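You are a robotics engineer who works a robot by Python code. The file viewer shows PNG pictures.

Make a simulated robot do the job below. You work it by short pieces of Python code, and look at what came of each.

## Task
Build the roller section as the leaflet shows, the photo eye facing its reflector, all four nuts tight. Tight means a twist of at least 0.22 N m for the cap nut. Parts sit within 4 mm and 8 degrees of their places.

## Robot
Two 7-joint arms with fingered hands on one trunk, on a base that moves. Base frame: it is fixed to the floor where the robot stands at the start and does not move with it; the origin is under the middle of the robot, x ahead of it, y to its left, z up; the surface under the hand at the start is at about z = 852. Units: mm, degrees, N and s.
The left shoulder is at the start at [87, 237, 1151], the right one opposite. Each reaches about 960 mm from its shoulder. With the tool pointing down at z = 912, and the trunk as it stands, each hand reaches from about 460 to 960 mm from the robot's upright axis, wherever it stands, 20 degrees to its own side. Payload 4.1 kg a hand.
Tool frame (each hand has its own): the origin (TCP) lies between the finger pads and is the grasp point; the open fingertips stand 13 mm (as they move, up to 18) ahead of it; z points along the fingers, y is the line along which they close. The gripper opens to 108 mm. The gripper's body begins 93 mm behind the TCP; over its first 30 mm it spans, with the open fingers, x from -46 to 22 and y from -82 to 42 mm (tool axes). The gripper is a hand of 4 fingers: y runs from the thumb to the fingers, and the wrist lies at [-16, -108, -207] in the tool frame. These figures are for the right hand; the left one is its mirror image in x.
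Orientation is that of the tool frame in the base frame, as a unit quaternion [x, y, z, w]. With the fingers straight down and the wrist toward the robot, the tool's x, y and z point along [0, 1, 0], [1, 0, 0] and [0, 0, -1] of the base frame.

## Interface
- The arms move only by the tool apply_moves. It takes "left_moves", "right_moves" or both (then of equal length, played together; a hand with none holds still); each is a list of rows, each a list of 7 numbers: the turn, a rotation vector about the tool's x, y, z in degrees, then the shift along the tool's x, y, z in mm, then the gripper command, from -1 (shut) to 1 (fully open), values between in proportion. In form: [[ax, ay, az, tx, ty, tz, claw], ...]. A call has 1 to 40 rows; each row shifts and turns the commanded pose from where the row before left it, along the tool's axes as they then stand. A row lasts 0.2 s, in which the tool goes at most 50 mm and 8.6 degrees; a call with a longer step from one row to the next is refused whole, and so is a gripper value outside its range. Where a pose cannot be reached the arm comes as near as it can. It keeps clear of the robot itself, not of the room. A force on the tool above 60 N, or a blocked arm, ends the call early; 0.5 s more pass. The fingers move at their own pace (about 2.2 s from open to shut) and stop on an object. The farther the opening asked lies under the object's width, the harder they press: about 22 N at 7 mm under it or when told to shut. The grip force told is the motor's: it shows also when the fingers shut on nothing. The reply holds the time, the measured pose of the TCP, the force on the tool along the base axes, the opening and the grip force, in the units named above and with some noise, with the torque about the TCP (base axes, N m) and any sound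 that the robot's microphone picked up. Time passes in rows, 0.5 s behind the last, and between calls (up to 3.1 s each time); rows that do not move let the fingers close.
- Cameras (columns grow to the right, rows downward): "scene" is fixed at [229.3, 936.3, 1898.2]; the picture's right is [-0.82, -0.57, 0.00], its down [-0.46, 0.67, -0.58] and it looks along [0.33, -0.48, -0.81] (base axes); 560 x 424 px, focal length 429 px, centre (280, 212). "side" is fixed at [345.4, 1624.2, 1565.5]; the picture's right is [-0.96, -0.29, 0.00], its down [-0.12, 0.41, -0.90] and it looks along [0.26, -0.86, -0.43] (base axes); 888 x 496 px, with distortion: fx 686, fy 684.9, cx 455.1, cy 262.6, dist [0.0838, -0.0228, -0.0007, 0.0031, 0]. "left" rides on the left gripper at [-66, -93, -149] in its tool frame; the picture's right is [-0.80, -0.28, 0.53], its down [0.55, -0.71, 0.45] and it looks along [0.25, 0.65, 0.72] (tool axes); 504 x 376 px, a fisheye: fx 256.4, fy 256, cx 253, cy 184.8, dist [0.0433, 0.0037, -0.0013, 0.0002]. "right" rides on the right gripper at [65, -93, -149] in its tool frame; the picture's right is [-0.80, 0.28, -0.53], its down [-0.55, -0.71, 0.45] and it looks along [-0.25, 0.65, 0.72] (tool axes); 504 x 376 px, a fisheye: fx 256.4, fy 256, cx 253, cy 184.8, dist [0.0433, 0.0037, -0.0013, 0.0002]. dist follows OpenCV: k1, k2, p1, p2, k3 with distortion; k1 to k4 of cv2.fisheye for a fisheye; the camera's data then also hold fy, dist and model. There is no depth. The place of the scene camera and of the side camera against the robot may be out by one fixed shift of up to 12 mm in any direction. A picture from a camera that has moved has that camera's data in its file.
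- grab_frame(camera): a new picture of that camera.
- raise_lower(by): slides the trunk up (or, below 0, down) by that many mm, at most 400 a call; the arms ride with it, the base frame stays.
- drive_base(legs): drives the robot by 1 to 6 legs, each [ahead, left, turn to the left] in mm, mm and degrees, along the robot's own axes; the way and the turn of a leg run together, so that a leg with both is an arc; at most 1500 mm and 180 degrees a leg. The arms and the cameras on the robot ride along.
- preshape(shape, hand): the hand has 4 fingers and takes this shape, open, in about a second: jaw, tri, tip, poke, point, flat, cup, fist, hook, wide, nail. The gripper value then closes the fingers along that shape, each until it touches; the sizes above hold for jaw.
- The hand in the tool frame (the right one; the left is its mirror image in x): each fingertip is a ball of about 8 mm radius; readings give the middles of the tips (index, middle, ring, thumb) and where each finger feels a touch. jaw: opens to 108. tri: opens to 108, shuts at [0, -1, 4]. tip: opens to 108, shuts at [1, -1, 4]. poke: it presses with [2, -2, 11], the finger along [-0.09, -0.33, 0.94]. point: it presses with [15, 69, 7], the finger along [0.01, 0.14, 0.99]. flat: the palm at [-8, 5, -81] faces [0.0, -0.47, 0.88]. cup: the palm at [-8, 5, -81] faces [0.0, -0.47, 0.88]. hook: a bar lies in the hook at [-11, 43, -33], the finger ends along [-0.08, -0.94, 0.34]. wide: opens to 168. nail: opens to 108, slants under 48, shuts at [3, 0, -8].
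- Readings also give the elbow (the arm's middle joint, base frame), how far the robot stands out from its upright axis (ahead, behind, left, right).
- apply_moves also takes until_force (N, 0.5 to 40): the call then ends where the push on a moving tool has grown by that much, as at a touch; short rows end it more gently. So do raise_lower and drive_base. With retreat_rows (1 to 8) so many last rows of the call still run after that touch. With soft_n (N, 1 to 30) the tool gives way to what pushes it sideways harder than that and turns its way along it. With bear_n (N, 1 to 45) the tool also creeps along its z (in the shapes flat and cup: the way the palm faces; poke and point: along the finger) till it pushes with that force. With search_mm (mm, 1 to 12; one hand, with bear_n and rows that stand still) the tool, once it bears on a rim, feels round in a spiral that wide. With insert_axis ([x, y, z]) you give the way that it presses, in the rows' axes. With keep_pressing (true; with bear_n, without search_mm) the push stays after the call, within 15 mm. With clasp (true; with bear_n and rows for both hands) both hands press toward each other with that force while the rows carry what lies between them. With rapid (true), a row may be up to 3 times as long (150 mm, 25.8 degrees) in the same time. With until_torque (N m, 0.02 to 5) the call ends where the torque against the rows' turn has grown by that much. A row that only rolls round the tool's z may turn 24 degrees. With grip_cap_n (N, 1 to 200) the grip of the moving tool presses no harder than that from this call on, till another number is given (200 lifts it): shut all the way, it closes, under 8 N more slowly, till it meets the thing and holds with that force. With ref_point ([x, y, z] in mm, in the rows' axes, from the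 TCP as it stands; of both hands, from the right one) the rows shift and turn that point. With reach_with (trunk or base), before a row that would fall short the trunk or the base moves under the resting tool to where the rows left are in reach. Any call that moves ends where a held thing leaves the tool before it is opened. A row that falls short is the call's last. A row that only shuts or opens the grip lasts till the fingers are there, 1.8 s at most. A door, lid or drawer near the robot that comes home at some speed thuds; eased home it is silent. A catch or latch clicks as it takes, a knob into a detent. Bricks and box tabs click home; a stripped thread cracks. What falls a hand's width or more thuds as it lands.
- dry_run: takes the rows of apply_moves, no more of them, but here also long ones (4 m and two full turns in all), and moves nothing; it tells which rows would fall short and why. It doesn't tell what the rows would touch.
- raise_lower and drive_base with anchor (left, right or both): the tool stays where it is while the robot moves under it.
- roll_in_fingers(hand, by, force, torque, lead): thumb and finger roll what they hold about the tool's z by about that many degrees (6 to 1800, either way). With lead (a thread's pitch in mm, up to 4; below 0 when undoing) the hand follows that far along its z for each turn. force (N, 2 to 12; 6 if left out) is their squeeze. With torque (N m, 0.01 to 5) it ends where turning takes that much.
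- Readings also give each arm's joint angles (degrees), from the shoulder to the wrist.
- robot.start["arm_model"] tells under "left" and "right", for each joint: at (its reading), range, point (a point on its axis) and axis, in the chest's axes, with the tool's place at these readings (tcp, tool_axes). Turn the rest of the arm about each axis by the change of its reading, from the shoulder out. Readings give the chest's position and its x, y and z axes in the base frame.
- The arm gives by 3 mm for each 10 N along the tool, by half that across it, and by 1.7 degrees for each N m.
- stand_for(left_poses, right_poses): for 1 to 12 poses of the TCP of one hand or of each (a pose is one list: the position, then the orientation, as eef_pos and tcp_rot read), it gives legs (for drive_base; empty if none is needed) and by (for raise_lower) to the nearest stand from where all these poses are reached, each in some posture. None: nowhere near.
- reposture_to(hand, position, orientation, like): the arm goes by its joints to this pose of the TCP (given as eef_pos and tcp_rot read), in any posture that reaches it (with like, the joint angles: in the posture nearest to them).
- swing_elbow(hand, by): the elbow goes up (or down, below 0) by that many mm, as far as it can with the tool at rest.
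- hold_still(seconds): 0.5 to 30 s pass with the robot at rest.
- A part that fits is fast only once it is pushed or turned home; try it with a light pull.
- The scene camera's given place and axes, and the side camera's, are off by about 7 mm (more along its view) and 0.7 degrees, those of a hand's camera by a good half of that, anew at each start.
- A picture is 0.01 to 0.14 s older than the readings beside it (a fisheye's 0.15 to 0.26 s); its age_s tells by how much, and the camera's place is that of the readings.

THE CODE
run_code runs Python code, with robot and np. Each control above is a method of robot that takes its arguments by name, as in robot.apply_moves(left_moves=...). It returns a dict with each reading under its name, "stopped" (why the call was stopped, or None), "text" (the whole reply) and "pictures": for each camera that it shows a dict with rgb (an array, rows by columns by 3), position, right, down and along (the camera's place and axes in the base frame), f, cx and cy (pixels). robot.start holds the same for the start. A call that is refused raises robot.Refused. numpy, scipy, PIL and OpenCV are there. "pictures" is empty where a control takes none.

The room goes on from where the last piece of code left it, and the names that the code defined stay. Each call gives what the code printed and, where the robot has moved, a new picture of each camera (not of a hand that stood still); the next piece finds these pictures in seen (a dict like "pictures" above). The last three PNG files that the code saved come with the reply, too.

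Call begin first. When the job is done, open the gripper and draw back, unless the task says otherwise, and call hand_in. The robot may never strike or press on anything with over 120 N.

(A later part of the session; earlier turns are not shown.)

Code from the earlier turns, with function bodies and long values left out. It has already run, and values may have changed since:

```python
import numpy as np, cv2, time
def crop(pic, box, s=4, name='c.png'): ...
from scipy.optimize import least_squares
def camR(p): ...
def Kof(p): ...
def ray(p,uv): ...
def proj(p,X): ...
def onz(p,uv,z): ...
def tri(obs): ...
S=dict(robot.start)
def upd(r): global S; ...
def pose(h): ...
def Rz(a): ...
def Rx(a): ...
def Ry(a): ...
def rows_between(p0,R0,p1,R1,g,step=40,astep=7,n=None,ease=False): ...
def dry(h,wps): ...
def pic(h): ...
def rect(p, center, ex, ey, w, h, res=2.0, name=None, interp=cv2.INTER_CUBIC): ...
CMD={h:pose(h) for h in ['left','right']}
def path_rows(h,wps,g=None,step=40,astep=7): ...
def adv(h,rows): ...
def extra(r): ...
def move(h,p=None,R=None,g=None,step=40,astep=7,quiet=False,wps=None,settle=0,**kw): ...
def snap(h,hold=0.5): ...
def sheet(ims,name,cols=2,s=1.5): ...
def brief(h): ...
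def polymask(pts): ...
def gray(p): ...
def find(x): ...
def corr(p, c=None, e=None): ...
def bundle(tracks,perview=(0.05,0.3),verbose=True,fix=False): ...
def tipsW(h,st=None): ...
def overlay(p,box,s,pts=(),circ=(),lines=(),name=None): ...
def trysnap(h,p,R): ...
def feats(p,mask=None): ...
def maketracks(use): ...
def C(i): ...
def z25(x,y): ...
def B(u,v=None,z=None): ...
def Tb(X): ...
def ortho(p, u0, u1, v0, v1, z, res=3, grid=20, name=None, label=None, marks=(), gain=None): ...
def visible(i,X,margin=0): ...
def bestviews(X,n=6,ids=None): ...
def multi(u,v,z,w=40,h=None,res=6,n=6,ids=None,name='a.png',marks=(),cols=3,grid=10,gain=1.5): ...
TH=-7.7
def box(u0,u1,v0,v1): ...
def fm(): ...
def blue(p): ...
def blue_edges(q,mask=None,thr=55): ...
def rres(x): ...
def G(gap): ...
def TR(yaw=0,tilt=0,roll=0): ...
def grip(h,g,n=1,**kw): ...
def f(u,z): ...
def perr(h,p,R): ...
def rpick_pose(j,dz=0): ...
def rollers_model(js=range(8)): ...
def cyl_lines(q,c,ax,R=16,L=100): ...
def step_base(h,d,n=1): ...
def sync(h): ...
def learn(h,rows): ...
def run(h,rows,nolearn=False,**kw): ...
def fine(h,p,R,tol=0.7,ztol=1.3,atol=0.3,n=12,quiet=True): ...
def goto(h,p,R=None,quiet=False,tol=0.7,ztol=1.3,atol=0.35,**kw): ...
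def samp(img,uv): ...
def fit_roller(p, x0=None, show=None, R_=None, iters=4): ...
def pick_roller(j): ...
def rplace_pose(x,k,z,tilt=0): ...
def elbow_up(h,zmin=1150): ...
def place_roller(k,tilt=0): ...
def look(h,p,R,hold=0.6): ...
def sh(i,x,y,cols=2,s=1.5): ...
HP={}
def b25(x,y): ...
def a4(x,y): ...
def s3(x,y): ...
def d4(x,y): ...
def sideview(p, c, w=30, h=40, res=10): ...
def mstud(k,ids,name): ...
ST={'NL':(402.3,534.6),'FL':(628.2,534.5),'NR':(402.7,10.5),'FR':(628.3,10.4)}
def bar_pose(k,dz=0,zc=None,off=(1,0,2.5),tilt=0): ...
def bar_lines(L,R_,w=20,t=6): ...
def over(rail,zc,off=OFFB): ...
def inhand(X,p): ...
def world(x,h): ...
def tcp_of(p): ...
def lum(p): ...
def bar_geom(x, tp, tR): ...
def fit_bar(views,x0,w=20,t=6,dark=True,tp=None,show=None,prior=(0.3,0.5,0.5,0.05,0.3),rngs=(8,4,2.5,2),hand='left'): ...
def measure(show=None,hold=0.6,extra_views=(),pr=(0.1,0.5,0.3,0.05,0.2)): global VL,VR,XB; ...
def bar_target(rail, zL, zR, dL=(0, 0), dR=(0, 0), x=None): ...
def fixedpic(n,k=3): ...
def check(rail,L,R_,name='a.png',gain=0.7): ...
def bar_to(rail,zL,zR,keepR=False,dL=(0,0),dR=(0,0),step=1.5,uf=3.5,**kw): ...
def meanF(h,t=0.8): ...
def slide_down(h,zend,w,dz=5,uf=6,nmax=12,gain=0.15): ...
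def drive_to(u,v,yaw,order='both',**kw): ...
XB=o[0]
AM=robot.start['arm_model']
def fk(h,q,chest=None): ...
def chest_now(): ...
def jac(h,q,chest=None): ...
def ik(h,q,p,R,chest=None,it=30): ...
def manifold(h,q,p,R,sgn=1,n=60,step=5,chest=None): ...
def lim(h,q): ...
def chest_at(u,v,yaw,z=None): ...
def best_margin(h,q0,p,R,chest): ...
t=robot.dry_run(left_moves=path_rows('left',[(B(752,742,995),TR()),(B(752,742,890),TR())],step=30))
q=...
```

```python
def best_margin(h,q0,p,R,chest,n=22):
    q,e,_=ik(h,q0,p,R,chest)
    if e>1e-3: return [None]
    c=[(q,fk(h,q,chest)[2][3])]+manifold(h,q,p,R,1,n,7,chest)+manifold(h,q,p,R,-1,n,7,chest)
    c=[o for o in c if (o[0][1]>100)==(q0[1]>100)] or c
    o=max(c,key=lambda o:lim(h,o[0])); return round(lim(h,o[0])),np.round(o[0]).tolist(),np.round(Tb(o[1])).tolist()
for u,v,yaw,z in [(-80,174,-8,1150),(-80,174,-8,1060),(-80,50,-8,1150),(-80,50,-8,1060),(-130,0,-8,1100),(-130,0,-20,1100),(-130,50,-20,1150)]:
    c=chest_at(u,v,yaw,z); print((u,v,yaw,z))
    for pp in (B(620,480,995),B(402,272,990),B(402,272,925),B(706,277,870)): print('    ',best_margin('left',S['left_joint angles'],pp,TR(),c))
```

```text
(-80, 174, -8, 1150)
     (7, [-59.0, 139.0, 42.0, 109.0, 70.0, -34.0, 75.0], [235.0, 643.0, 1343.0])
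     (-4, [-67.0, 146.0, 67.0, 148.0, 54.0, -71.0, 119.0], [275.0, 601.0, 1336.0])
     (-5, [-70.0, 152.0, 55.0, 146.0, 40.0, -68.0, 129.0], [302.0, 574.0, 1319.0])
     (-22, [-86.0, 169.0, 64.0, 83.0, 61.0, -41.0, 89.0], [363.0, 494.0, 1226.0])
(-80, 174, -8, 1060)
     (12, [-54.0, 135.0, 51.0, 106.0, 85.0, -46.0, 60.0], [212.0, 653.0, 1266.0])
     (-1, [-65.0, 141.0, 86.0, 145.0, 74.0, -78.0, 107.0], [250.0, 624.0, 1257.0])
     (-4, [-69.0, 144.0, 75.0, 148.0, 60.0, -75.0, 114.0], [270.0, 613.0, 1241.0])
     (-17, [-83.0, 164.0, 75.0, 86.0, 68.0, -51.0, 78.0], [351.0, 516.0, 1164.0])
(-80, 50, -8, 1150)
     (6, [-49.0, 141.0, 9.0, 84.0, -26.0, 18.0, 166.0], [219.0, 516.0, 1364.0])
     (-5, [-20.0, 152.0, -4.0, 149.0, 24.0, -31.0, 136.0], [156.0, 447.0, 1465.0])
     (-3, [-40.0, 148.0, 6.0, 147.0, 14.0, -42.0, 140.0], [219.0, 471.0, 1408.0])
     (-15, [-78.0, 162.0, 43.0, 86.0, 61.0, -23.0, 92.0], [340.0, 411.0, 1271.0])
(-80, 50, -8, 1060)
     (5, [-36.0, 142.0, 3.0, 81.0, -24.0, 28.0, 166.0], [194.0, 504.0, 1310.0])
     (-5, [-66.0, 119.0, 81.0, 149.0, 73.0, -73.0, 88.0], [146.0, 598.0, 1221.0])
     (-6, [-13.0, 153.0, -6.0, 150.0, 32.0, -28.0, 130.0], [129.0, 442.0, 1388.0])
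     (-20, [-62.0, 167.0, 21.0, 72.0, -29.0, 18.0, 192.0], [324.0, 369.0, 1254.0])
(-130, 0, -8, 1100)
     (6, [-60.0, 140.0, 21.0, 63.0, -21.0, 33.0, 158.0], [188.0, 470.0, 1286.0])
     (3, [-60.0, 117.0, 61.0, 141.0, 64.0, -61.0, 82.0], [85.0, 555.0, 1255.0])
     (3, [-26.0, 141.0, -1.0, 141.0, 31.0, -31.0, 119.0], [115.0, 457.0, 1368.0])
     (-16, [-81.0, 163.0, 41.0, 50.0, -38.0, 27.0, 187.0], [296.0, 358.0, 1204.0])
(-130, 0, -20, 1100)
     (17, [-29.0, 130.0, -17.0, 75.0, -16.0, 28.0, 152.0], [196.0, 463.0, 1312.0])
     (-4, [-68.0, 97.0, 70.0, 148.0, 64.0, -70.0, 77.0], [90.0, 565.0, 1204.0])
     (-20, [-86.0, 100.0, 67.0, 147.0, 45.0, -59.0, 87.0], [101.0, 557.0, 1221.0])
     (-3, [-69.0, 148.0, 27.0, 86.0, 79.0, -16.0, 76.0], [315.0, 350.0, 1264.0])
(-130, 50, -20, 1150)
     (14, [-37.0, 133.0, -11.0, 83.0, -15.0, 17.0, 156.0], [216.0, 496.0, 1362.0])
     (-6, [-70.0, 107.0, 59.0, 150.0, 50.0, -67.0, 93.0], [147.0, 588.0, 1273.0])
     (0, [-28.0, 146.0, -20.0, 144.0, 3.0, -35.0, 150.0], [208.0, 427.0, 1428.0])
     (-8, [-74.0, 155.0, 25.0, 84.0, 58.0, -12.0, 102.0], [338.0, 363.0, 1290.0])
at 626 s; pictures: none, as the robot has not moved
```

```python
move('right',CMD['right'][0]+[0,0,190],quiet=True)
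r=upd(robot.raise_lower(by=-80,anchor='left')); sync('left'); sync('right'); print(brief('left'),S['left_joint angles'],S['chest position'],extra(r))
a=snap('left'); o=fit_bar([a],XB,prior=(2,0.5,0.3,0.05,0.1),rngs=(10,6,3,2)); print(o); XB=o[0]
c=(o[1]+o[2])/2; x,y,hd=S['robot x, y, heading']; bp=Tb([x,y,0]); tgt=bp+[718-c[0],283-c[1],0]; print(tgt)
drive_to(tgt[0],tgt[1],hd-TH)
a=snap('left'); o=fit_bar([a],XB,prior=(2,0.5,0.3,0.05,0.1),rngs=(10,6,3,2)); print(o); XB=o[0]; print(brief('left'),brief('right'))
```

```text
left t=630.1 pos=[678.7 395.1 995.5] eul=[ 0.08  0.09 -6.97] F=[0.0, 1.1, -1.7] T=[-0.01, -0.01, -0.02] gap=12.4 gf=21.6 elb=[ 328.  563. 1409.] stop=None [-49.6, 146.2, 19.9, 110.6, 56.8, -20.6, 94.8] [-52.1, 179.1, 1180.1] 
(array([ 1.02, -1.83,  1.83, -0.63, -1.44]), array([ 610.4 ,  745.2 , 1000.09]), array([623.32, 221.53, 986.86]), [97], 0.19)
[ 21.95 -25.9    0.  ]
base [ 17.72 -32.52] -8.4 None 
(array([ 1.02, -2.24,  0.9 , -0.33, -0.93]), array([711.85, 543.74, 998.9 ]), array([722.58,  19.93, 989.86]), [99], 0.15)
left t=633.5 pos=[751.5 182.2 996.1] eul=[ 0.08  0.09 -6.97] F=[0.1, 0.2, -1.9] T=[0.04, 0.0, 0.0] gap=12.5 gf=21.8 elb=[ 400.  350. 1405.] stop=None right t=633.5 pos=[ 412.8 -457.9 1237.2] eul=[  0.11  -0.23 -15.69] F=[-0.6, -0.8, 0.4] T=[-0.02, 0.01, 0.01] gap=0.0 gf=0.2 elb=[  62. -645. 1330.] stop=None
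at 634 s; pictures: scene, right, left, side
```

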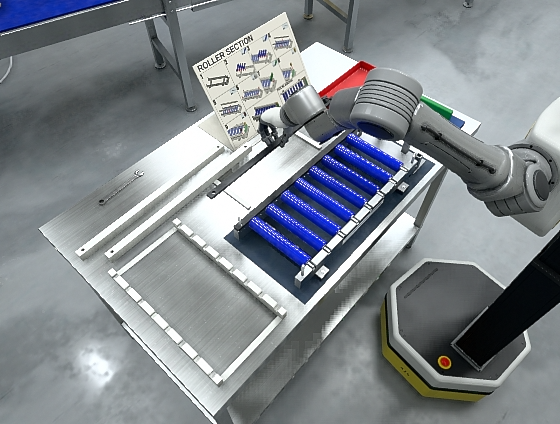

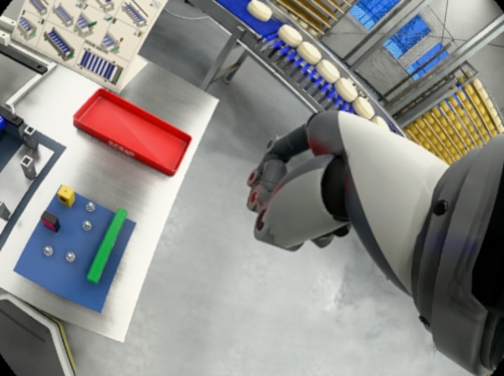

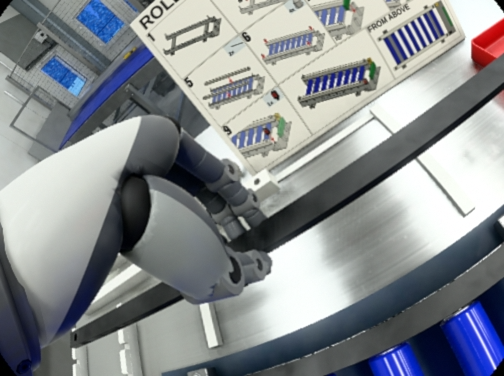

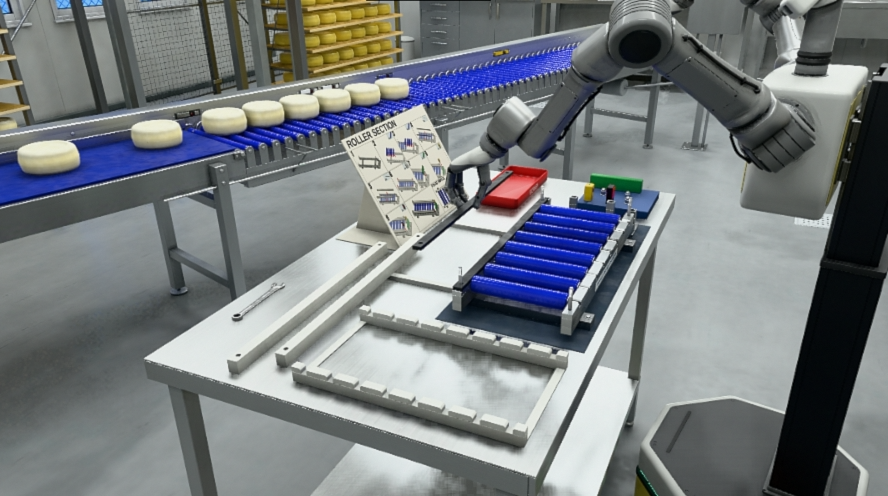

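```python
r=upd(robot.raise_lower(by=-105)); sync('left'); sync('right'); print(brief('left'),extra(r))
r=upd(robot.raise_lower(by=-24,until_force=3)); sync('left'); sync('right'); print(brief('left'),extra(r)); print(meanF('left'))
a=snap('left'); o=fit_bar([a],XB,prior=(2,0.5,0.3,0.05,0.1),rngs=(10,6,3,2)); print(o)
```

```text
left t=635.4 pos=[749.9 180.6 890.3] eul=[ 0.08  0.09 -6.97] F=[-0.7, 0.3, -1.4] T=[-0.01, -0.01, 0.01] gap=12.5 gf=22.0 elb=[ 401.  348. 1302.] stop=None 
left t=637.6 pos=[750.3 182.1 869.6] eul=[ 0.08  0.09 -6.97] F=[0.9, 0.1, 0.1] T=[-0.07, -0.06, 0.02] gap=12.4 gf=22.1 elb=[ 403.  348. 1278.] stop=the force on the tool changed by as much as was asked; the commanded pose is now the measured one stopped: the force on the tool changed by as much as was asked; the commanded pose is now the measured one
[ 0.2   0.08 -0.53]
(array([ 1.02, -3.54, -0.87, -0.65,  0.29]), array([710.06, 542.56, 869.97]), array([723.55,  18.74, 872.23]), [105], 0.17)
at 639 s; pictures: scene, right, left, side
```

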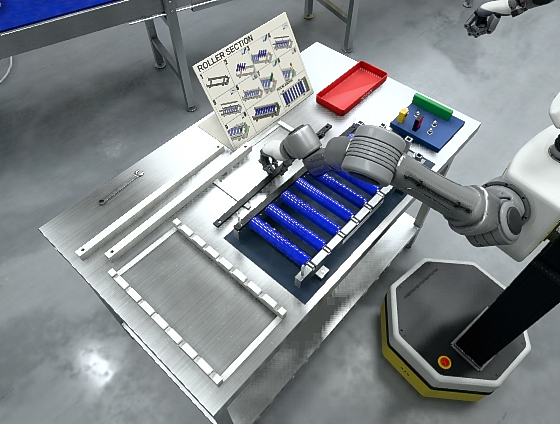

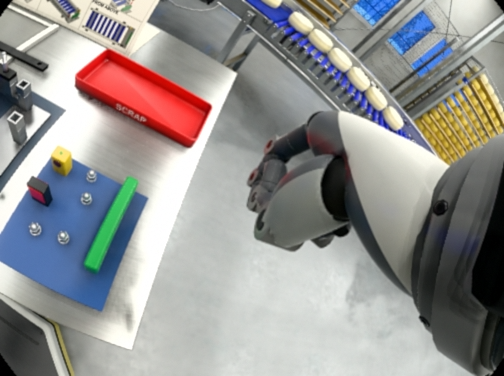

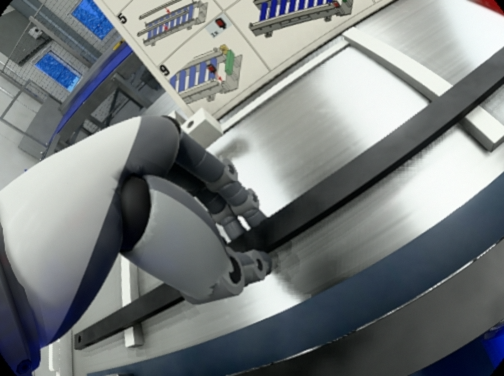

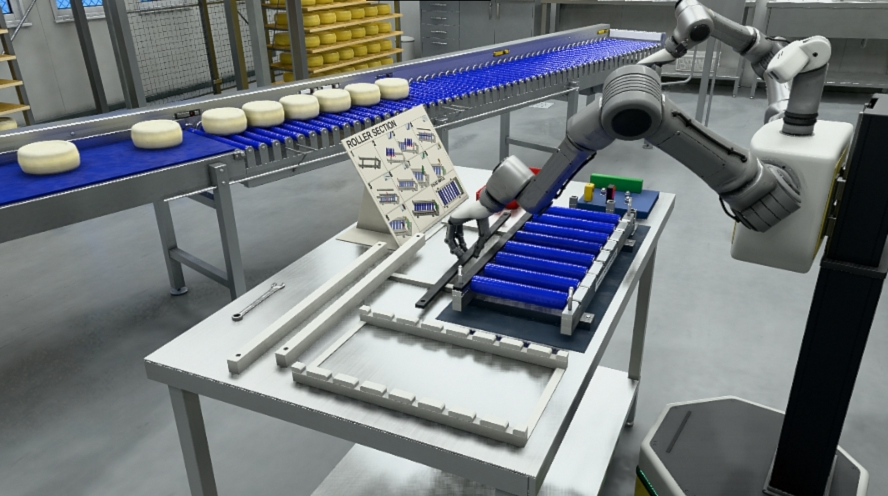

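```python
grip('left',G(34),2)
r=upd(robot.raise_lower(by=40)); r=upd(robot.raise_lower(by=310)); sync('left'); sync('right'); print(brief('left'),extra(r))
drive_to(-90,170,0)
print(brief('left'),S['left_joint angles']); print(brief('right'),S['right_joint angles'],S['chest position'])
def solutions(h,p,R,chest=None,n=40,seed=0):
    rng=np.random.default_rng(seed); r=np.array(AM[h]['range']); out=[]
    for i in range(n):
        q,e,pts=ik(h,rng.uniform(r[:,0],r[:,1]),p,R,chest,60); q=(q+180)%360-180
        if e<1e-3 and lim(h,q)>0: out.append((round(lim(h,q)),np.round(q).tolist(),np.round(Tb(pts[3])).tolist()))
    return sorted(out,reverse=True)
for s in solutions('left',B(560,450,1200),TR(),n=60)[:6]: print(s)
for s in solutions('right',B(520,-100,1200),TR(),n=60)[:12]: print(s)
```

```text
left t=641.1 pos=[750.3 181.1 869.4] eul=[ 0.08  0.09 -6.97] F=[0.2, 0.0, -0.1] T=[0.01, 0.01, 0.0] gap=33.7 gf=0.0 elb=[ 403.  348. 1278.] stop=None [[-8.7, 24.9, 5.4], [8.9, 23.5, 4.0], [27.4, 24.9, 0.1], [2.0, -26.2, 2.8]] 
left t=646.6 pos=[ 750.6  181.7 1217.8] eul=[ 0.08  0.09 -6.97] F=[0.1, 0.6, 0.2] T=[0.02, 0.02, 0.0] gap=33.9 gf=0.2 elb=[ 400.  350. 1628.] stop=None 
base [-86.05 173.74] -0.1 None 
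left t=649.6 pos=[ 630.7  501.7 1219.7] eul=[-0.08  0.08  1.46] F=[0.2, 0.7, 0.1] T=[-0.04, -0.02, 0.01] gap=33.9 gf=0.0 elb=[ 258.  617. 1628.] stop=None [-49.8, 145.8, 20.2, 110.7, 56.7, -20.9, 94.4]
right t=649.6 pos=[ 386.2 -180.5 1462.4] eul=[-0.06 -0.25 -7.7 ] F=[0.3, -0.3, 0.7] T=[0.02, -0.04, 0.02] gap=0.0 gf=0.0 elb=[  70. -414. 1554.] stop=None [90.1, 92.6, -50.0, 113.8, -86.2, 87.8, -134.4] [-59.8, 181.6, 1405.0]
(38, [58.0, 69.0, -46.0, 102.0, -119.0, 72.0, -134.0], [230.0, 713.0, 1386.0])
(33, [51.0, 64.0, -35.0, 102.0, -123.0, 78.0, -139.0], [230.0, 707.0, 1345.0])
(32, [49.0, 62.0, -31.0, 102.0, -124.0, 80.0, -140.0], [230.0, 703.0, 1332.0])
(24, [40.0, 53.0, -30.0, 120.0, 42.0, -91.0, 52.0], [226.0, 674.0, 1256.0])
(22, [68.0, 74.0, -74.0, 122.0, 51.0, -65.0, 74.0], [223.0, 720.0, 1434.0])
(22, [66.0, 74.0, -71.0, 122.0, 51.0, -66.0, 73.0], [223.0, 720.0, 1426.0])
(34, [57.0, 71.0, -46.0, 110.0, -120.0, 74.0, -129.0], [215.0, -384.0, 1392.0])
(33, [48.0, 65.0, -32.0, 110.0, -124.0, 82.0, -134.0], [215.0, -375.0, 1339.0])
(31, [45.0, 63.0, -28.0, 110.0, -125.0, 84.0, -136.0], [215.0, -370.0, 1321.0])
(16, [109.0, 75.0, -128.0, 128.0, 42.0, -45.0, 99.0], [220.0, -343.0, 1576.0])
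(16, [109.0, 75.0, -129.0, 128.0, 42.0, -45.0, 99.0], [220.0, -342.0, 1578.0])
(16, [39.0, 56.0, -31.0, 128.0, 43.0, -93.0, 58.0], [209.0, -350.0, 1261.0])
(15, [61.0, 75.0, -65.0, 129.0, 48.0, -71.0, 76.0], [206.0, -390.0, 1410.0])
(15, [36.0, 46.0, -6.0, 112.0, -138.0, 100.0, -151.0], [220.0, -315.0, 1220.0])
(14, [68.0, 77.0, -75.0, 130.0, 48.0, -67.0, 79.0], [207.0, -389.0, 1440.0])
(14, [35.0, 46.0, -22.0, 127.0, 38.0, -101.0, 49.0], [214.0, -311.0, 1208.0])
(9, [34.0, 36.0, 2.0, 113.0, -145.0, 106.0, -160.0], [224.0, -273.0, 1179.0])
(8, [124.0, -13.0, 139.0, 109.0, -64.0, -58.0, -81.0], [295.0, 160.0, 1550.0])
at 650 s; pictures: scene, right, left, side
```

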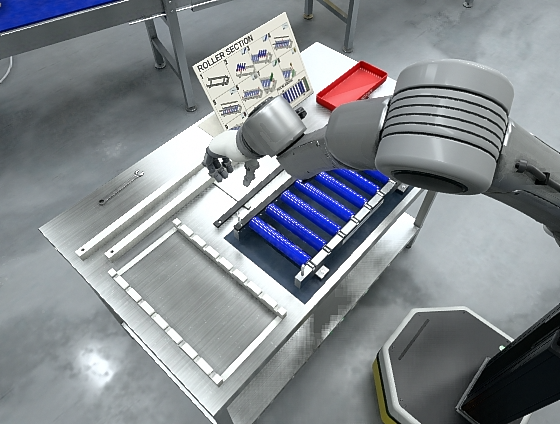

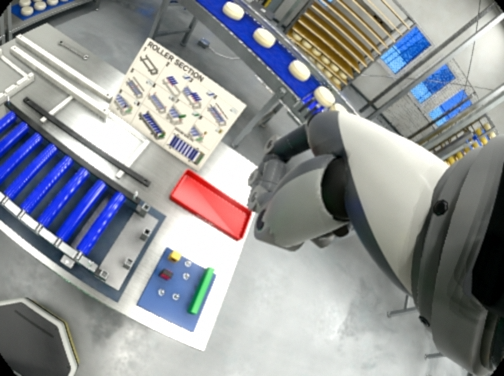

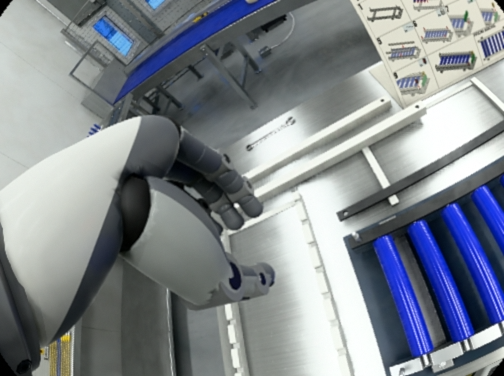

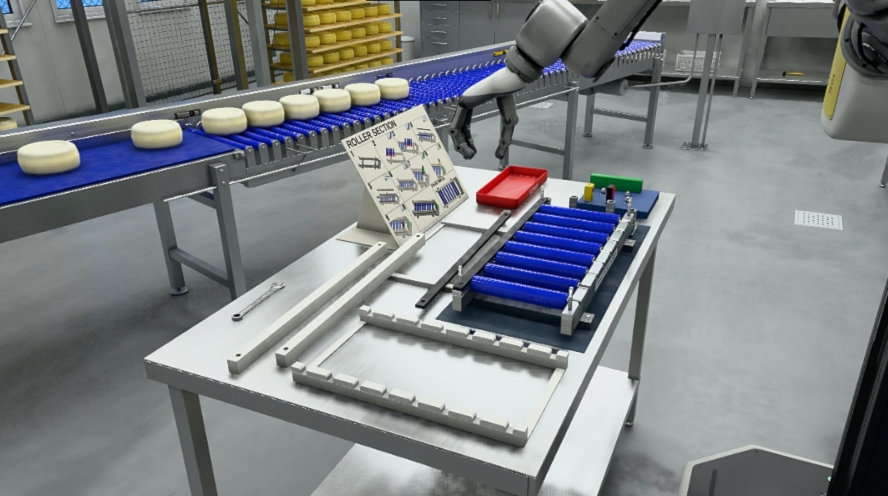

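```python
def repost(h,p,R,like):
    try:
        r=upd(robot.reposture_to(hand=h,position=[float(x) for x in p],orientation=[float(x) for x in R.as_quat()],like=like)); sync(h); print(brief(h),S[h+'_joint angles'],extra(r)); return True
    except robot.Refused as e: print('refused',e); return False
repost('left',B(560,470,1250),TR(),[55,68,-50,120,48,-76,65])
repost('right',B(520,-130,1300),TR(),[60,72,-60,125,48,-72,74])
```

```text
left t=653.5 pos=[ 618.3  392.  1251. ] eul=[-0.09  0.08 -7.87] F=[-0.1, 0.2, -0.4] T=[0.0, -0.03, -0.02] gap=33.9 gf=0.1 elb=[ 311.  690. 1384.] stop=None [55.7, 71.7, -46.8, 122.0, 57.0, -78.4, 62.0] 
right t=657.9 pos=[ 498.1 -198.2 1300. ] eul=[ 0.09 -0.08 -7.7 ] F=[-1.4, -0.1, -0.4] T=[0.0, 0.02, 0.02] gap=0.0 gf=0.1 elb=[ 127. -419. 1457.] stop=None [66.7, 81.6, -54.7, 129.4, 65.1, -75.5, 67.1]
at 658 s; pictures: scene, right, left, side
```

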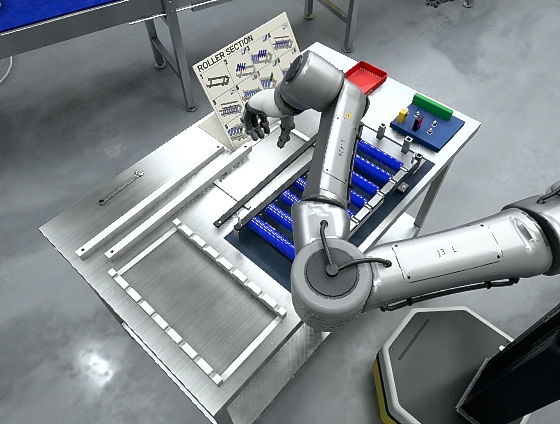

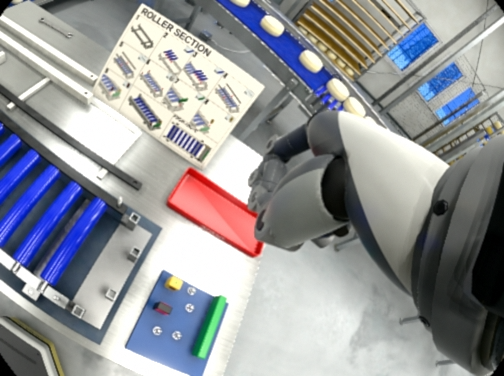

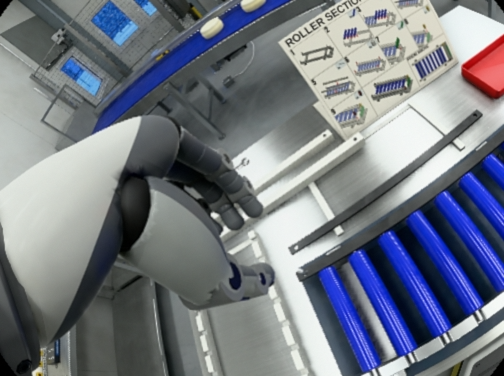

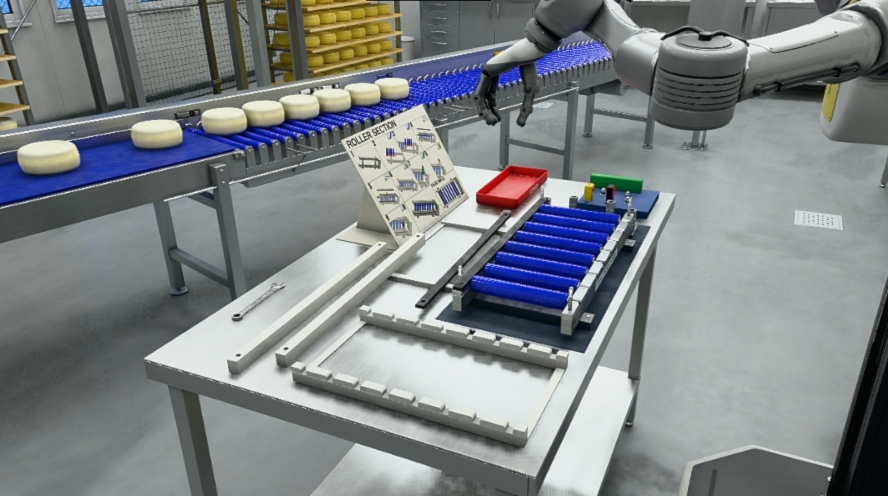

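```python
r=upd(robot.raise_lower(by=-140)); sync('left'); sync('right')
HP['b2L']=np.array([710.5,542.5,870.7]); HP['b2R']=np.array([723.5,18.7,870.7])
print(dry('left',[bar_pose('b2',100,867.5),bar_pose('b2',0,867.5),bar_pose('b2',130,867.5),(B(402,272,1000),TR()),(B(402,272,920),TR())]))
for pp in (B(402,272,1000),B(402,272,920),B(717,280,870)): print(best_margin('left',S['left_joint angles'],pp,TR(),chest_now(),10))
print(dry('right',[(B(520,-100,1060),TR()),(B(454,-60,1035),TR(0,15))]))
```

```text
every row is in reach
left fingertips at the last pose, as now bent (base frame): [[458.0, 203.0, 914.0], [460.0, 221.0, 915.0], [463.0, 239.0, 919.0], [409.0, 221.0, 916.0]]
(1, [43.0, 39.0, -58.0, 143.0, 23.0, -112.0, 83.0], [260.0, 593.0, 1060.0])
(10, [28.0, 32.0, -56.0, 134.0, 7.0, -105.0, 70.0], [185.0, 572.0, 978.0])
(55, [71.0, 32.0, -90.0, 72.0, 43.0, -49.0, 78.0], [361.0, 508.0, 1181.0])
every row is in reach
right fingertips at the last pose, as now bent (base frame): [[456.0, -115.0, 1052.0], [448.0, -133.0, 1097.0], [445.0, -148.0, 1104.0], [476.0, -115.0, 1065.0]]
at 660 s; pictures: scene, right, left, side
```

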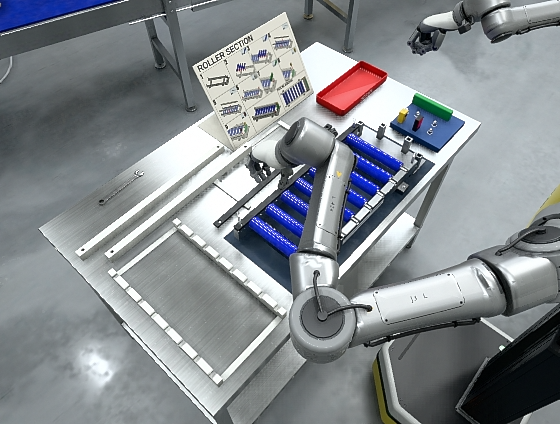

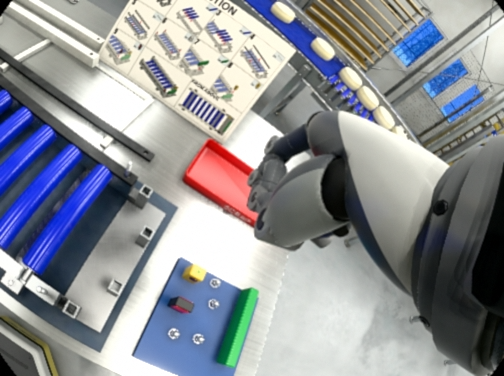

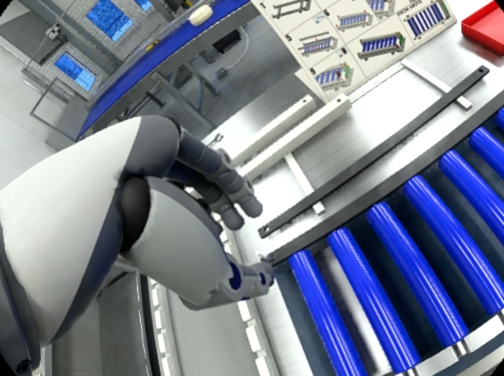

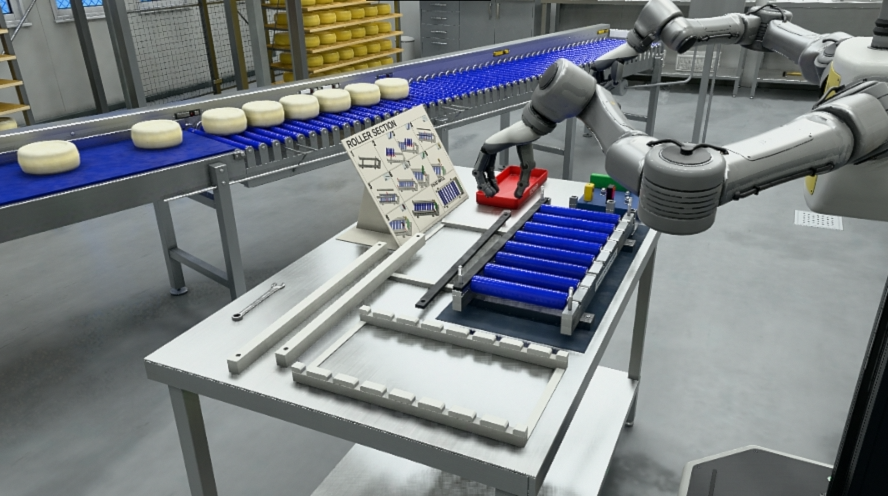

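```python
def margin_hi(h,q0,p,R,chest,zmin=1120,n=12):
    q,e,_=ik(h,q0,p,R,chest,60)
    if e>1e-3: return [None]
    c=[(q,fk(h,q,chest)[2][3])]+manifold(h,q,p,R,1,n,8,chest)+manifold(h,q,p,R,-1,n,8,chest)
    c=[o for o in c if o[0][1]<95 and o[1][2]>zmin]
    if not c: return [None]
    o=max(c,key=lambda o:lim(h,o[0])); return round(lim(h,o[0])),np.round(o[0]).astype(int).tolist(),np.round(Tb(o[1])).astype(int).tolist()
q0=[55,60,-50,120,48,-76,65]
for u,v,yaw,z in [(-140,170,0,1265),(-140,170,0,1340),(-140,260,0,1300),(-100,260,0,1340),(-100,170,10,1340)]:
    c=chest_at(u,v,yaw,z); print((u,v,yaw,z))
    for pp in (B(402,272,1000),B(402,272,920),B(717,280,870)): print('    ',margin_hi('left',q0,pp,TR(),c))
    print('    R',margin_hi('right',q0,B(454,-60,1035),TR(0,15),c))
```

```text
(-140, 170, 0, 1265)
     (10, [53, 46, -64, 134, 31, -99, 87], [231, 615, 1130])
     (16, [53, 47, -78, 128, 22, -88, 94], [225, 621, 1128])
     (46, [77, 23, -101, 50, 62, -38, 68], [320, 437, 1198])
    R (23, [53, 58, -48, 121, 60, -92, 66], [199, -341, 1184])
(-140, 170, 0, 1340)
     (16, [42, 41, -64, 128, 19, -94, 82], [193, 605, 1136])
     (24, [42, 42, -76, 120, 13, -83, 89], [189, 611, 1137])
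     (27, [74, 10, -118, 29, 84, -26, 58], [304, 366, 1221])
    R (25, [47, 55, -52, 119, 51, -87, 65], [185, -336, 1218])
(-140, 260, 0, 1300)
     (18, [63, 35, -79, 126, 30, -97, 100], [282, 628, 1184])
     (25, [60, 34, -88, 119, 22, -88, 103], [271, 626, 1157])
     [None]
    R (26, [39, 61, -36, 118, 57, -89, 52], [141, -282, 1181])
(-100, 260, 0, 1340)
     (16, [58, 34, -83, 128, 23, -99, 103], [305, 628, 1187])
     (24, [54, 32, -91, 120, 15, -90, 106], [291, 626, 1160])
     (34, [73, 11, -106, 43, 55, -37, 79], [345, 461, 1222])
    R (21, [27, 55, -27, 123, 49, -94, 50], [143, -272, 1157])
(-100, 170, 10, 1340)
     (17, [46, 31, -70, 127, 18, -96, 80], [191, 601, 1123])
     (25, [46, 33, -81, 119, 12, -84, 87], [185, 609, 1124])
     [None]
    R (12, [20, 53, -23, 132, 44, -102, 60], [199, -317, 1132])
at 660 s; pictures: none, as the robot has not moved
```

```python
drive_to(-125,195,0)
r=upd(robot.raise_lower(by=45)); sync('left'); sync('right'); print(S['chest position'])
move('right',B(480,-130,1080),TR(),quiet=True)
v1=look('left',B(680,420,1040),TR(0,0))
v2=look('left',B(700,200,1030),TR(0,0))
x,L,R_,n,e=fit_bar([v1,v2],[0,0,0,-1.4,0],tp=(B(717,280.6,870.7),TR()),prior=(0.1,0.1,2,0.05,5),rngs=(4,2,2)); print(x,L,R_,n,e)
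sheet([ortho(corr(v),680,750,-10,570,870.7,2.6,gain=0.7,marks=[[L[0],L[1],5],[R_[0],R_[1],5]]) for v in (v1,v2)],'a.png',1,1)
HP['b2L'],HP['b2R']=L,R_
move('left',*bar_pose('b2',80,867.7),quiet=True); elbow_up('left',1150)
goto('left',*bar_pose('b2',22,867.7),tol=0.9)
a=snap('left'); print(fit_bar([a],x,tp=(B(717,280.6,870.7),TR()),prior=(2,0.1,0.1,0.05,1),rngs=(4,2,2)))
```

```text
base [-128.59  192.  ] 0.1 None 
[-93.5, 207.3, 1309.6]
119 elb [ 360.  578. 1222.]
120 elb [ 390.  398. 1217.]
[-1.79  0.6   4.97 -2.12 -1.29] [707.91 540.56 871.6 ] [727.28  17.05 859.85] [112, 154] 0.22
goto left True T [717.82 277.28 892.6 ] err [-0.11  0.55 -0.4 ] [0.   0.   0.17] elb [ 369.  412. 1158.] gap 33.9 tries 2
(array([-1.78,  0.93, -0.63, -1.61,  0.06]), array([710.57, 540.71, 871.06]), array([725.29,  16.92, 871.6 ]), [113], 0.16)
at 674 s; pictures: scene, right, left, side, a.png
```

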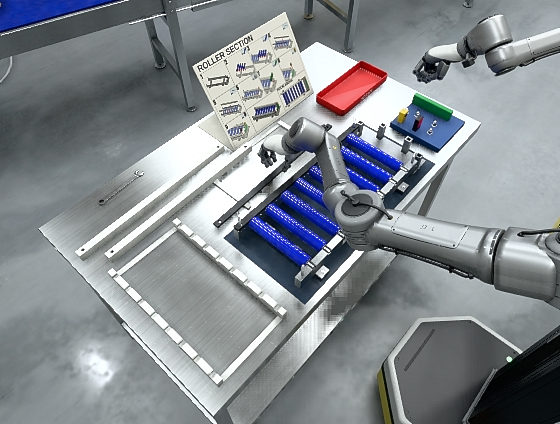

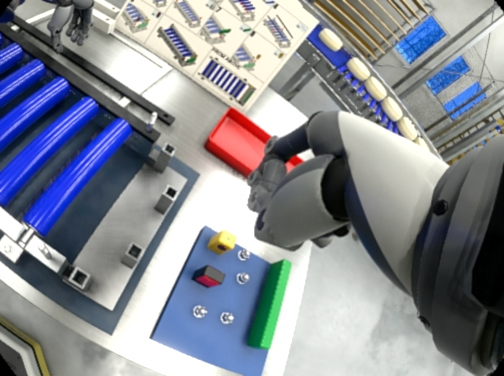

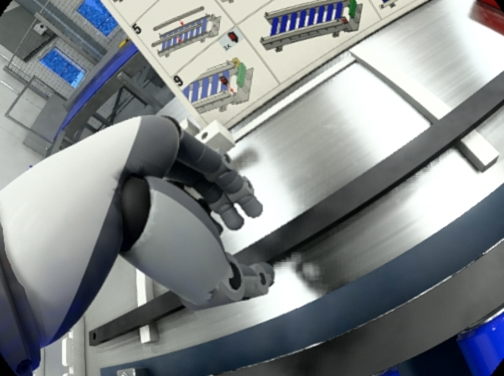

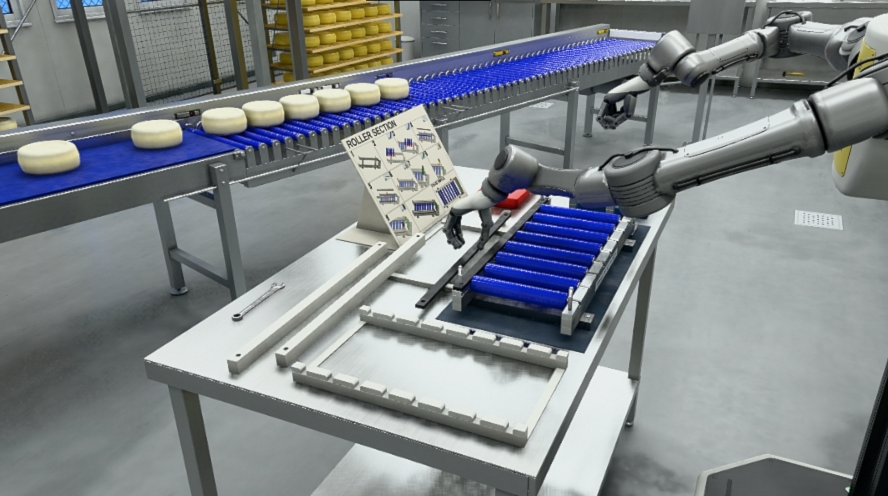

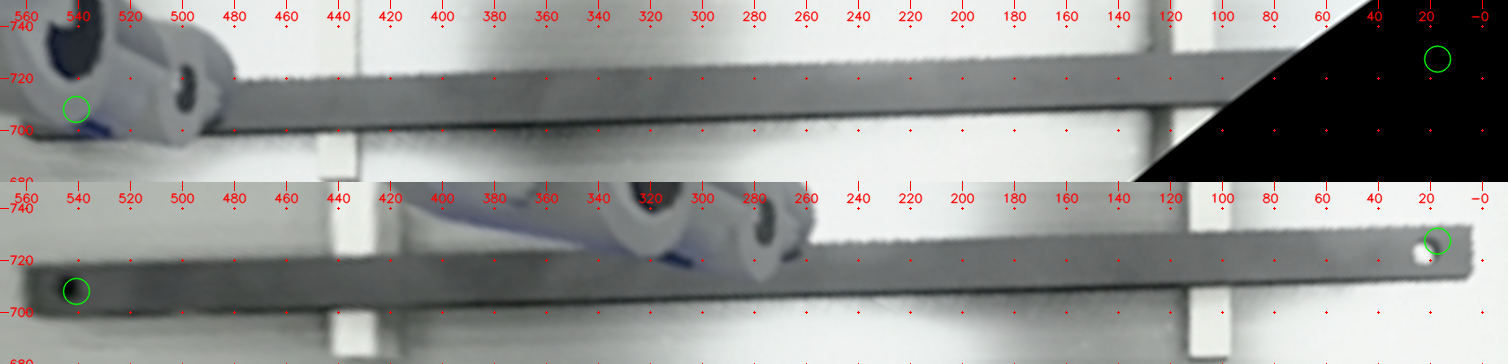

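```python
_ls=least_squares
def robust_ls(f,x,npri,s=0.5):
    for it in range(4):
        r=f(x); w=1/np.sqrt(1+(r/s)**2); w[len(r)-npri:]=1
        o=_ls(lambda y:f(y)*w,x,max_nfev=6); x=o.x
    o.fun=f(x); return o
def least_squares(f,x,loss='linear',f_scale=1.0,**kw):
    if loss=='cauchy' and len(x)==5: return robust_ls(f,np.array(x,float),5,f_scale)
    return _ls(f,x,loss=loss,f_scale=f_scale,**kw)
HP['b2L']=np.array([710.2,544.5,870.7]); HP['b2R']=np.array([724.4,21.0,870.7])
goto('left',*bar_pose('b2',15,867.7),tol=0.9)
r=move('left',*bar_pose('b2',0,867.7),step=5,until_force=5,quiet=True)
fine('left',*bar_pose('b2',0,867.7),tol=1.2,ztol=0.6,n=8); print(perr('left',*bar_pose('b2',0,867.7)))
r=grip('left',-1,2,grip_cap_n=22); print(r.get('left_touch'))
r=move('left',CMD['left'][0]+[0,0,14],step=4,settle=3); print(S['left_mean force'],S['left_fingertips'],r.get('left_touch'))
XB=np.array([1,-0.5,-0.5,-1,0])
a=snap('left'); o=fit_bar([a],XB,prior=(2,0.5,0.5,0.05,0.5),rngs=(10,6,3,2)); print(o); XB=o[0]
if abs(XB[2]+0.5)<2.5 and abs(XB[4])<2:
    move('left',CMD['left'][0]+[0,0,115],step=15,quiet=True)
    move('left',*bar_target('N',1000,1000),step=18,astep=1); elbow_up('left',1170)
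    move('right',B(454,-65,1040),TR(0,15))
    measure(); move('left',*bar_target('N',979,976),step=4,astep=0.4,settle=2); L,R_=measure(); check('N',L,R_)
```

```text
goto left True T [717.29 281.24 885.8 ] err [ 0.11  0.5  -0.6 ] [-0.01 -0.16  0.02] elb [ 366.  410. 1155.] gap 33.9 tries 0
(array([-1.19, -0.1 , -0.3 ]), array([ 0.15, -0.17,  0.02]))
left t=677.5 pos=[749.5 183.1 870.1] eul=[-0.17  0.15 -6.16] F=[-0.1, 0.2, 0.3] T=[-0.03, 0.02, -0.02] gap=10.9 gf=22.0 elb=[ 364.  404. 1146.] stop=None [[-7.1, 12.9, 5.2], [10.3, 13.0, 3.9], [27.8, 11.9, -0.1], [-0.1, -18.1, 3.0]] 
[[-7.1, 7.8, 4.8], [9.0, 6.6, 4.1], [27.8, 6.3, 0.2], [0.7, -12.2, 3.5]]
left t=679.4 pos=[748.3 184.1 883.4] eul=[-0.17  0.15 -6.16] F=[0.3, 0.3, -1.1] T=[0.01, -0.02, -0.01] gap=9.7 gf=21.8 elb=[ 365.  412. 1152.] stop=None 
[-0.26, -0.07, -1.51] [[-9.8, 12.6, 4.7], [8.5, 13.1, 4.2], [27.0, 12.9, -0.1], [-0.1, -18.1, 3.0]] [[-9.5, 8.2, 4.4], [8.9, 7.9, 3.3], [27.0, 8.3, 0.4], [0.2, -12.1, 2.6]]
(array([ 1.02, -2.6 ,  0.46, -0.88, -0.63]), array([705.37, 543.49, 886.4 ]), array([726.48,  19.95, 880.36]), [108], 0.2)
left t=686.3 pos=[ 435.   213.8 1000.1] eul=[-0.31 -0.19 -8.6 ] F=[-0.4, 0.1, -2.3] T=[-0.01, -0.01, -0.04] gap=10.1 gf=21.6 elb=[ 320.  579. 1127.] stop=None 
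elbow 1127.1 -> [346.5, 590.7, 1191.0] 
right t=688.4 pos=[ 441.9 -126.  1041.1] eul=[-0.37 15.13 -7.74] F=[-0.4, -1.1, 0.6] T=[0.0, -0.01, 0.01] gap=0.0 gf=0.0 elb=[ 139. -375. 1278.] stop=None 
bar [ 0.9  -2.47  0.92 -0.98 -0.33] L [400.37 532.77 998.74] R [401.61   8.77 998.47] [79, 13] 0.2 F [-0.1, 0.0, -1.2] T [-0.01, 0.03, 0.01]
left t=691.1 pos=[437.4 215.5 978.4] eul=[-0.24 -0.1  -8.6 ] F=[-0.1, 0.7, -1.7] T=[0.02, -0.02, 0.0] gap=10.7 gf=21.9 elb=[ 338.  592. 1176.] stop=None 
bar [-1.27 -2.32  1.54 -1.41 -0.74] L [398.63 533.99 978.64] R [404.07  10.03 974.39] [77, 21] 0.2 F [0.0, -0.3, -1.2] T [0.01, 0.04, 0.0]
at 692 s; pictures: scene, right, left, side, a.png
```

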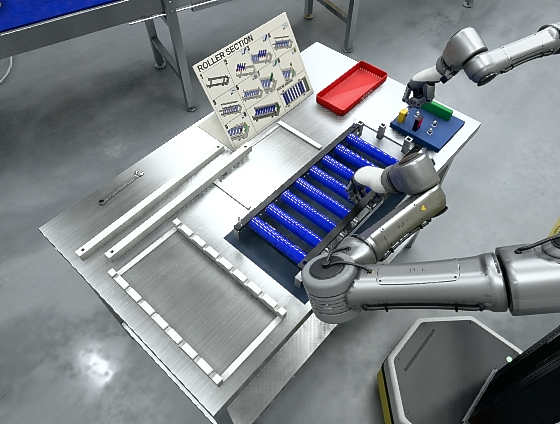

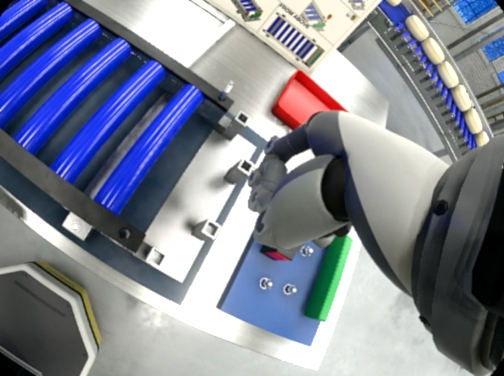

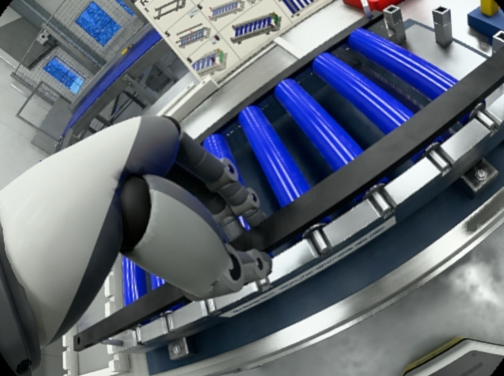

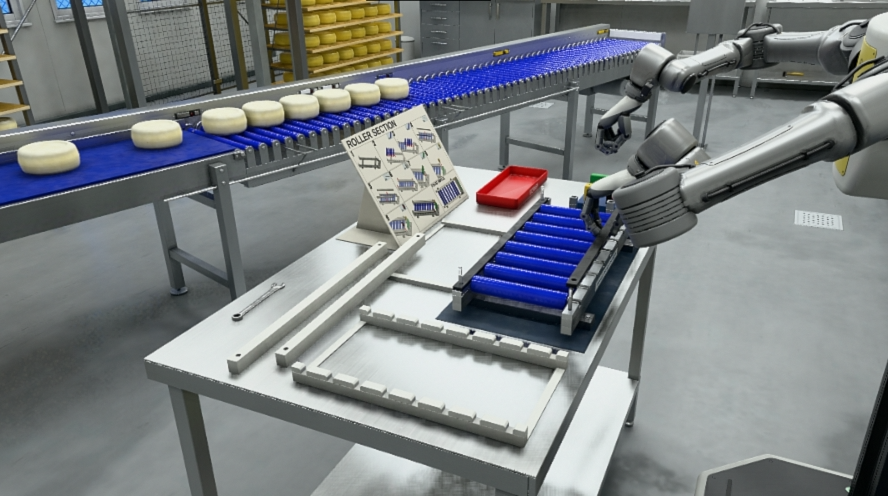

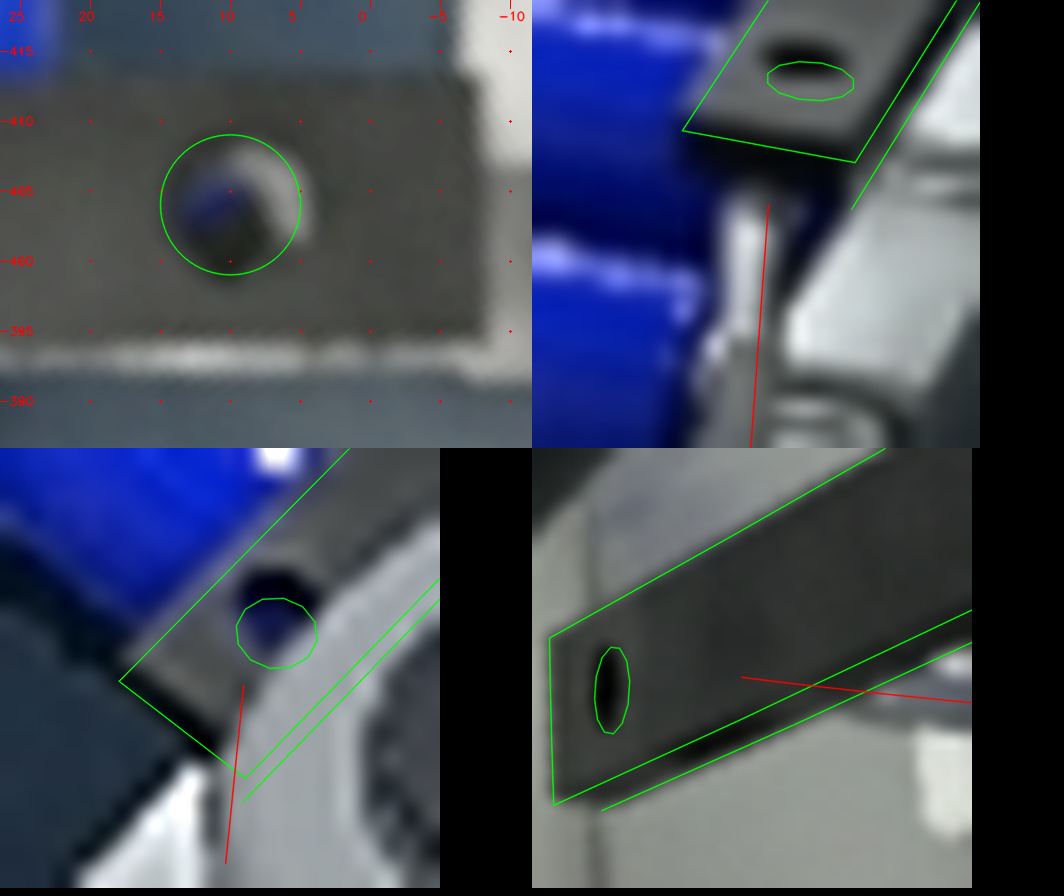

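```python
def align(rail,zL,zR,dL=(0,0),dR=(0,0),n=4,tol=0.9):
    global LL,RR
    for i in range(n):
        eL=LL[:2]-ST[rail+'L']-dL; eR=RR[:2]-ST[rail+'R']-dR
        if i and abs(eL[0])<tol*1.2 and np.linalg.norm(eR)<tol and abs((LL[2]+RR[2])-(zL+zR))<4: return True
        rot=abs(eL[0]-eR[0])>1.2 or abs((LL[2]-RR[2])-(zL-zR))>4
        pm,Rm=tcp_of(VL); p,R=bar_target(rail,zL,zR,dL,dR); pc,Rc=CMD['left']
        if rot: Rn=R*Rm.inv()*Rc; pn=p
        else: Rn=Rc; pn=p+R.apply(XB[:3])-Rm.apply(XB[:3])
        run('left',path_rows('left',[(pn,Rn)],step=1.5,astep=0.2))
        LL,RR=measure()
    return False
LL,RR=L,R_
print(align('N',976,973.5,dL=(0.5,0.5),dR=(0,0.5))); check('N',LL,RR)
```

```text
bar [ 1.5  -2.5   1.41 -1.24 -0.43] L [402.54 535.9  976.73] R [402.56  11.9  975.96] [74, 14] 0.22 F [-0.3, 0.1, -0.9] T [0.01, -0.04, 0.01]
bar [ 0.41 -3.48 -0.1  -0.06 -0.11] L [408.24 533.17 975.59] R [396.63   9.3  977.95] [69, 23] 0.2 F [0.3, 0.2, -1.6] T [-0.01, 0.02, -0.05]
bar [ 0.89 -2.59  1.64 -0.87 -0.3 ] L [401.38 533.82 975.98] R [406.77   9.89 969.11] [70, 32] 0.2 F [0.3, 0.2, -1.3] T [-0.01, 0.0, -0.02]
bar [-0.75 -3.81 -0.13  0.56  0.38] L [409.38 533.08 974.44] R [396.74   9.26 979.24] [64, 22] 0.23 F [-0.1, -0.4, -1.5] T [-0.01, 0.0, -0.04]
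False
at 700 s; pictures: scene, side, a.png
```

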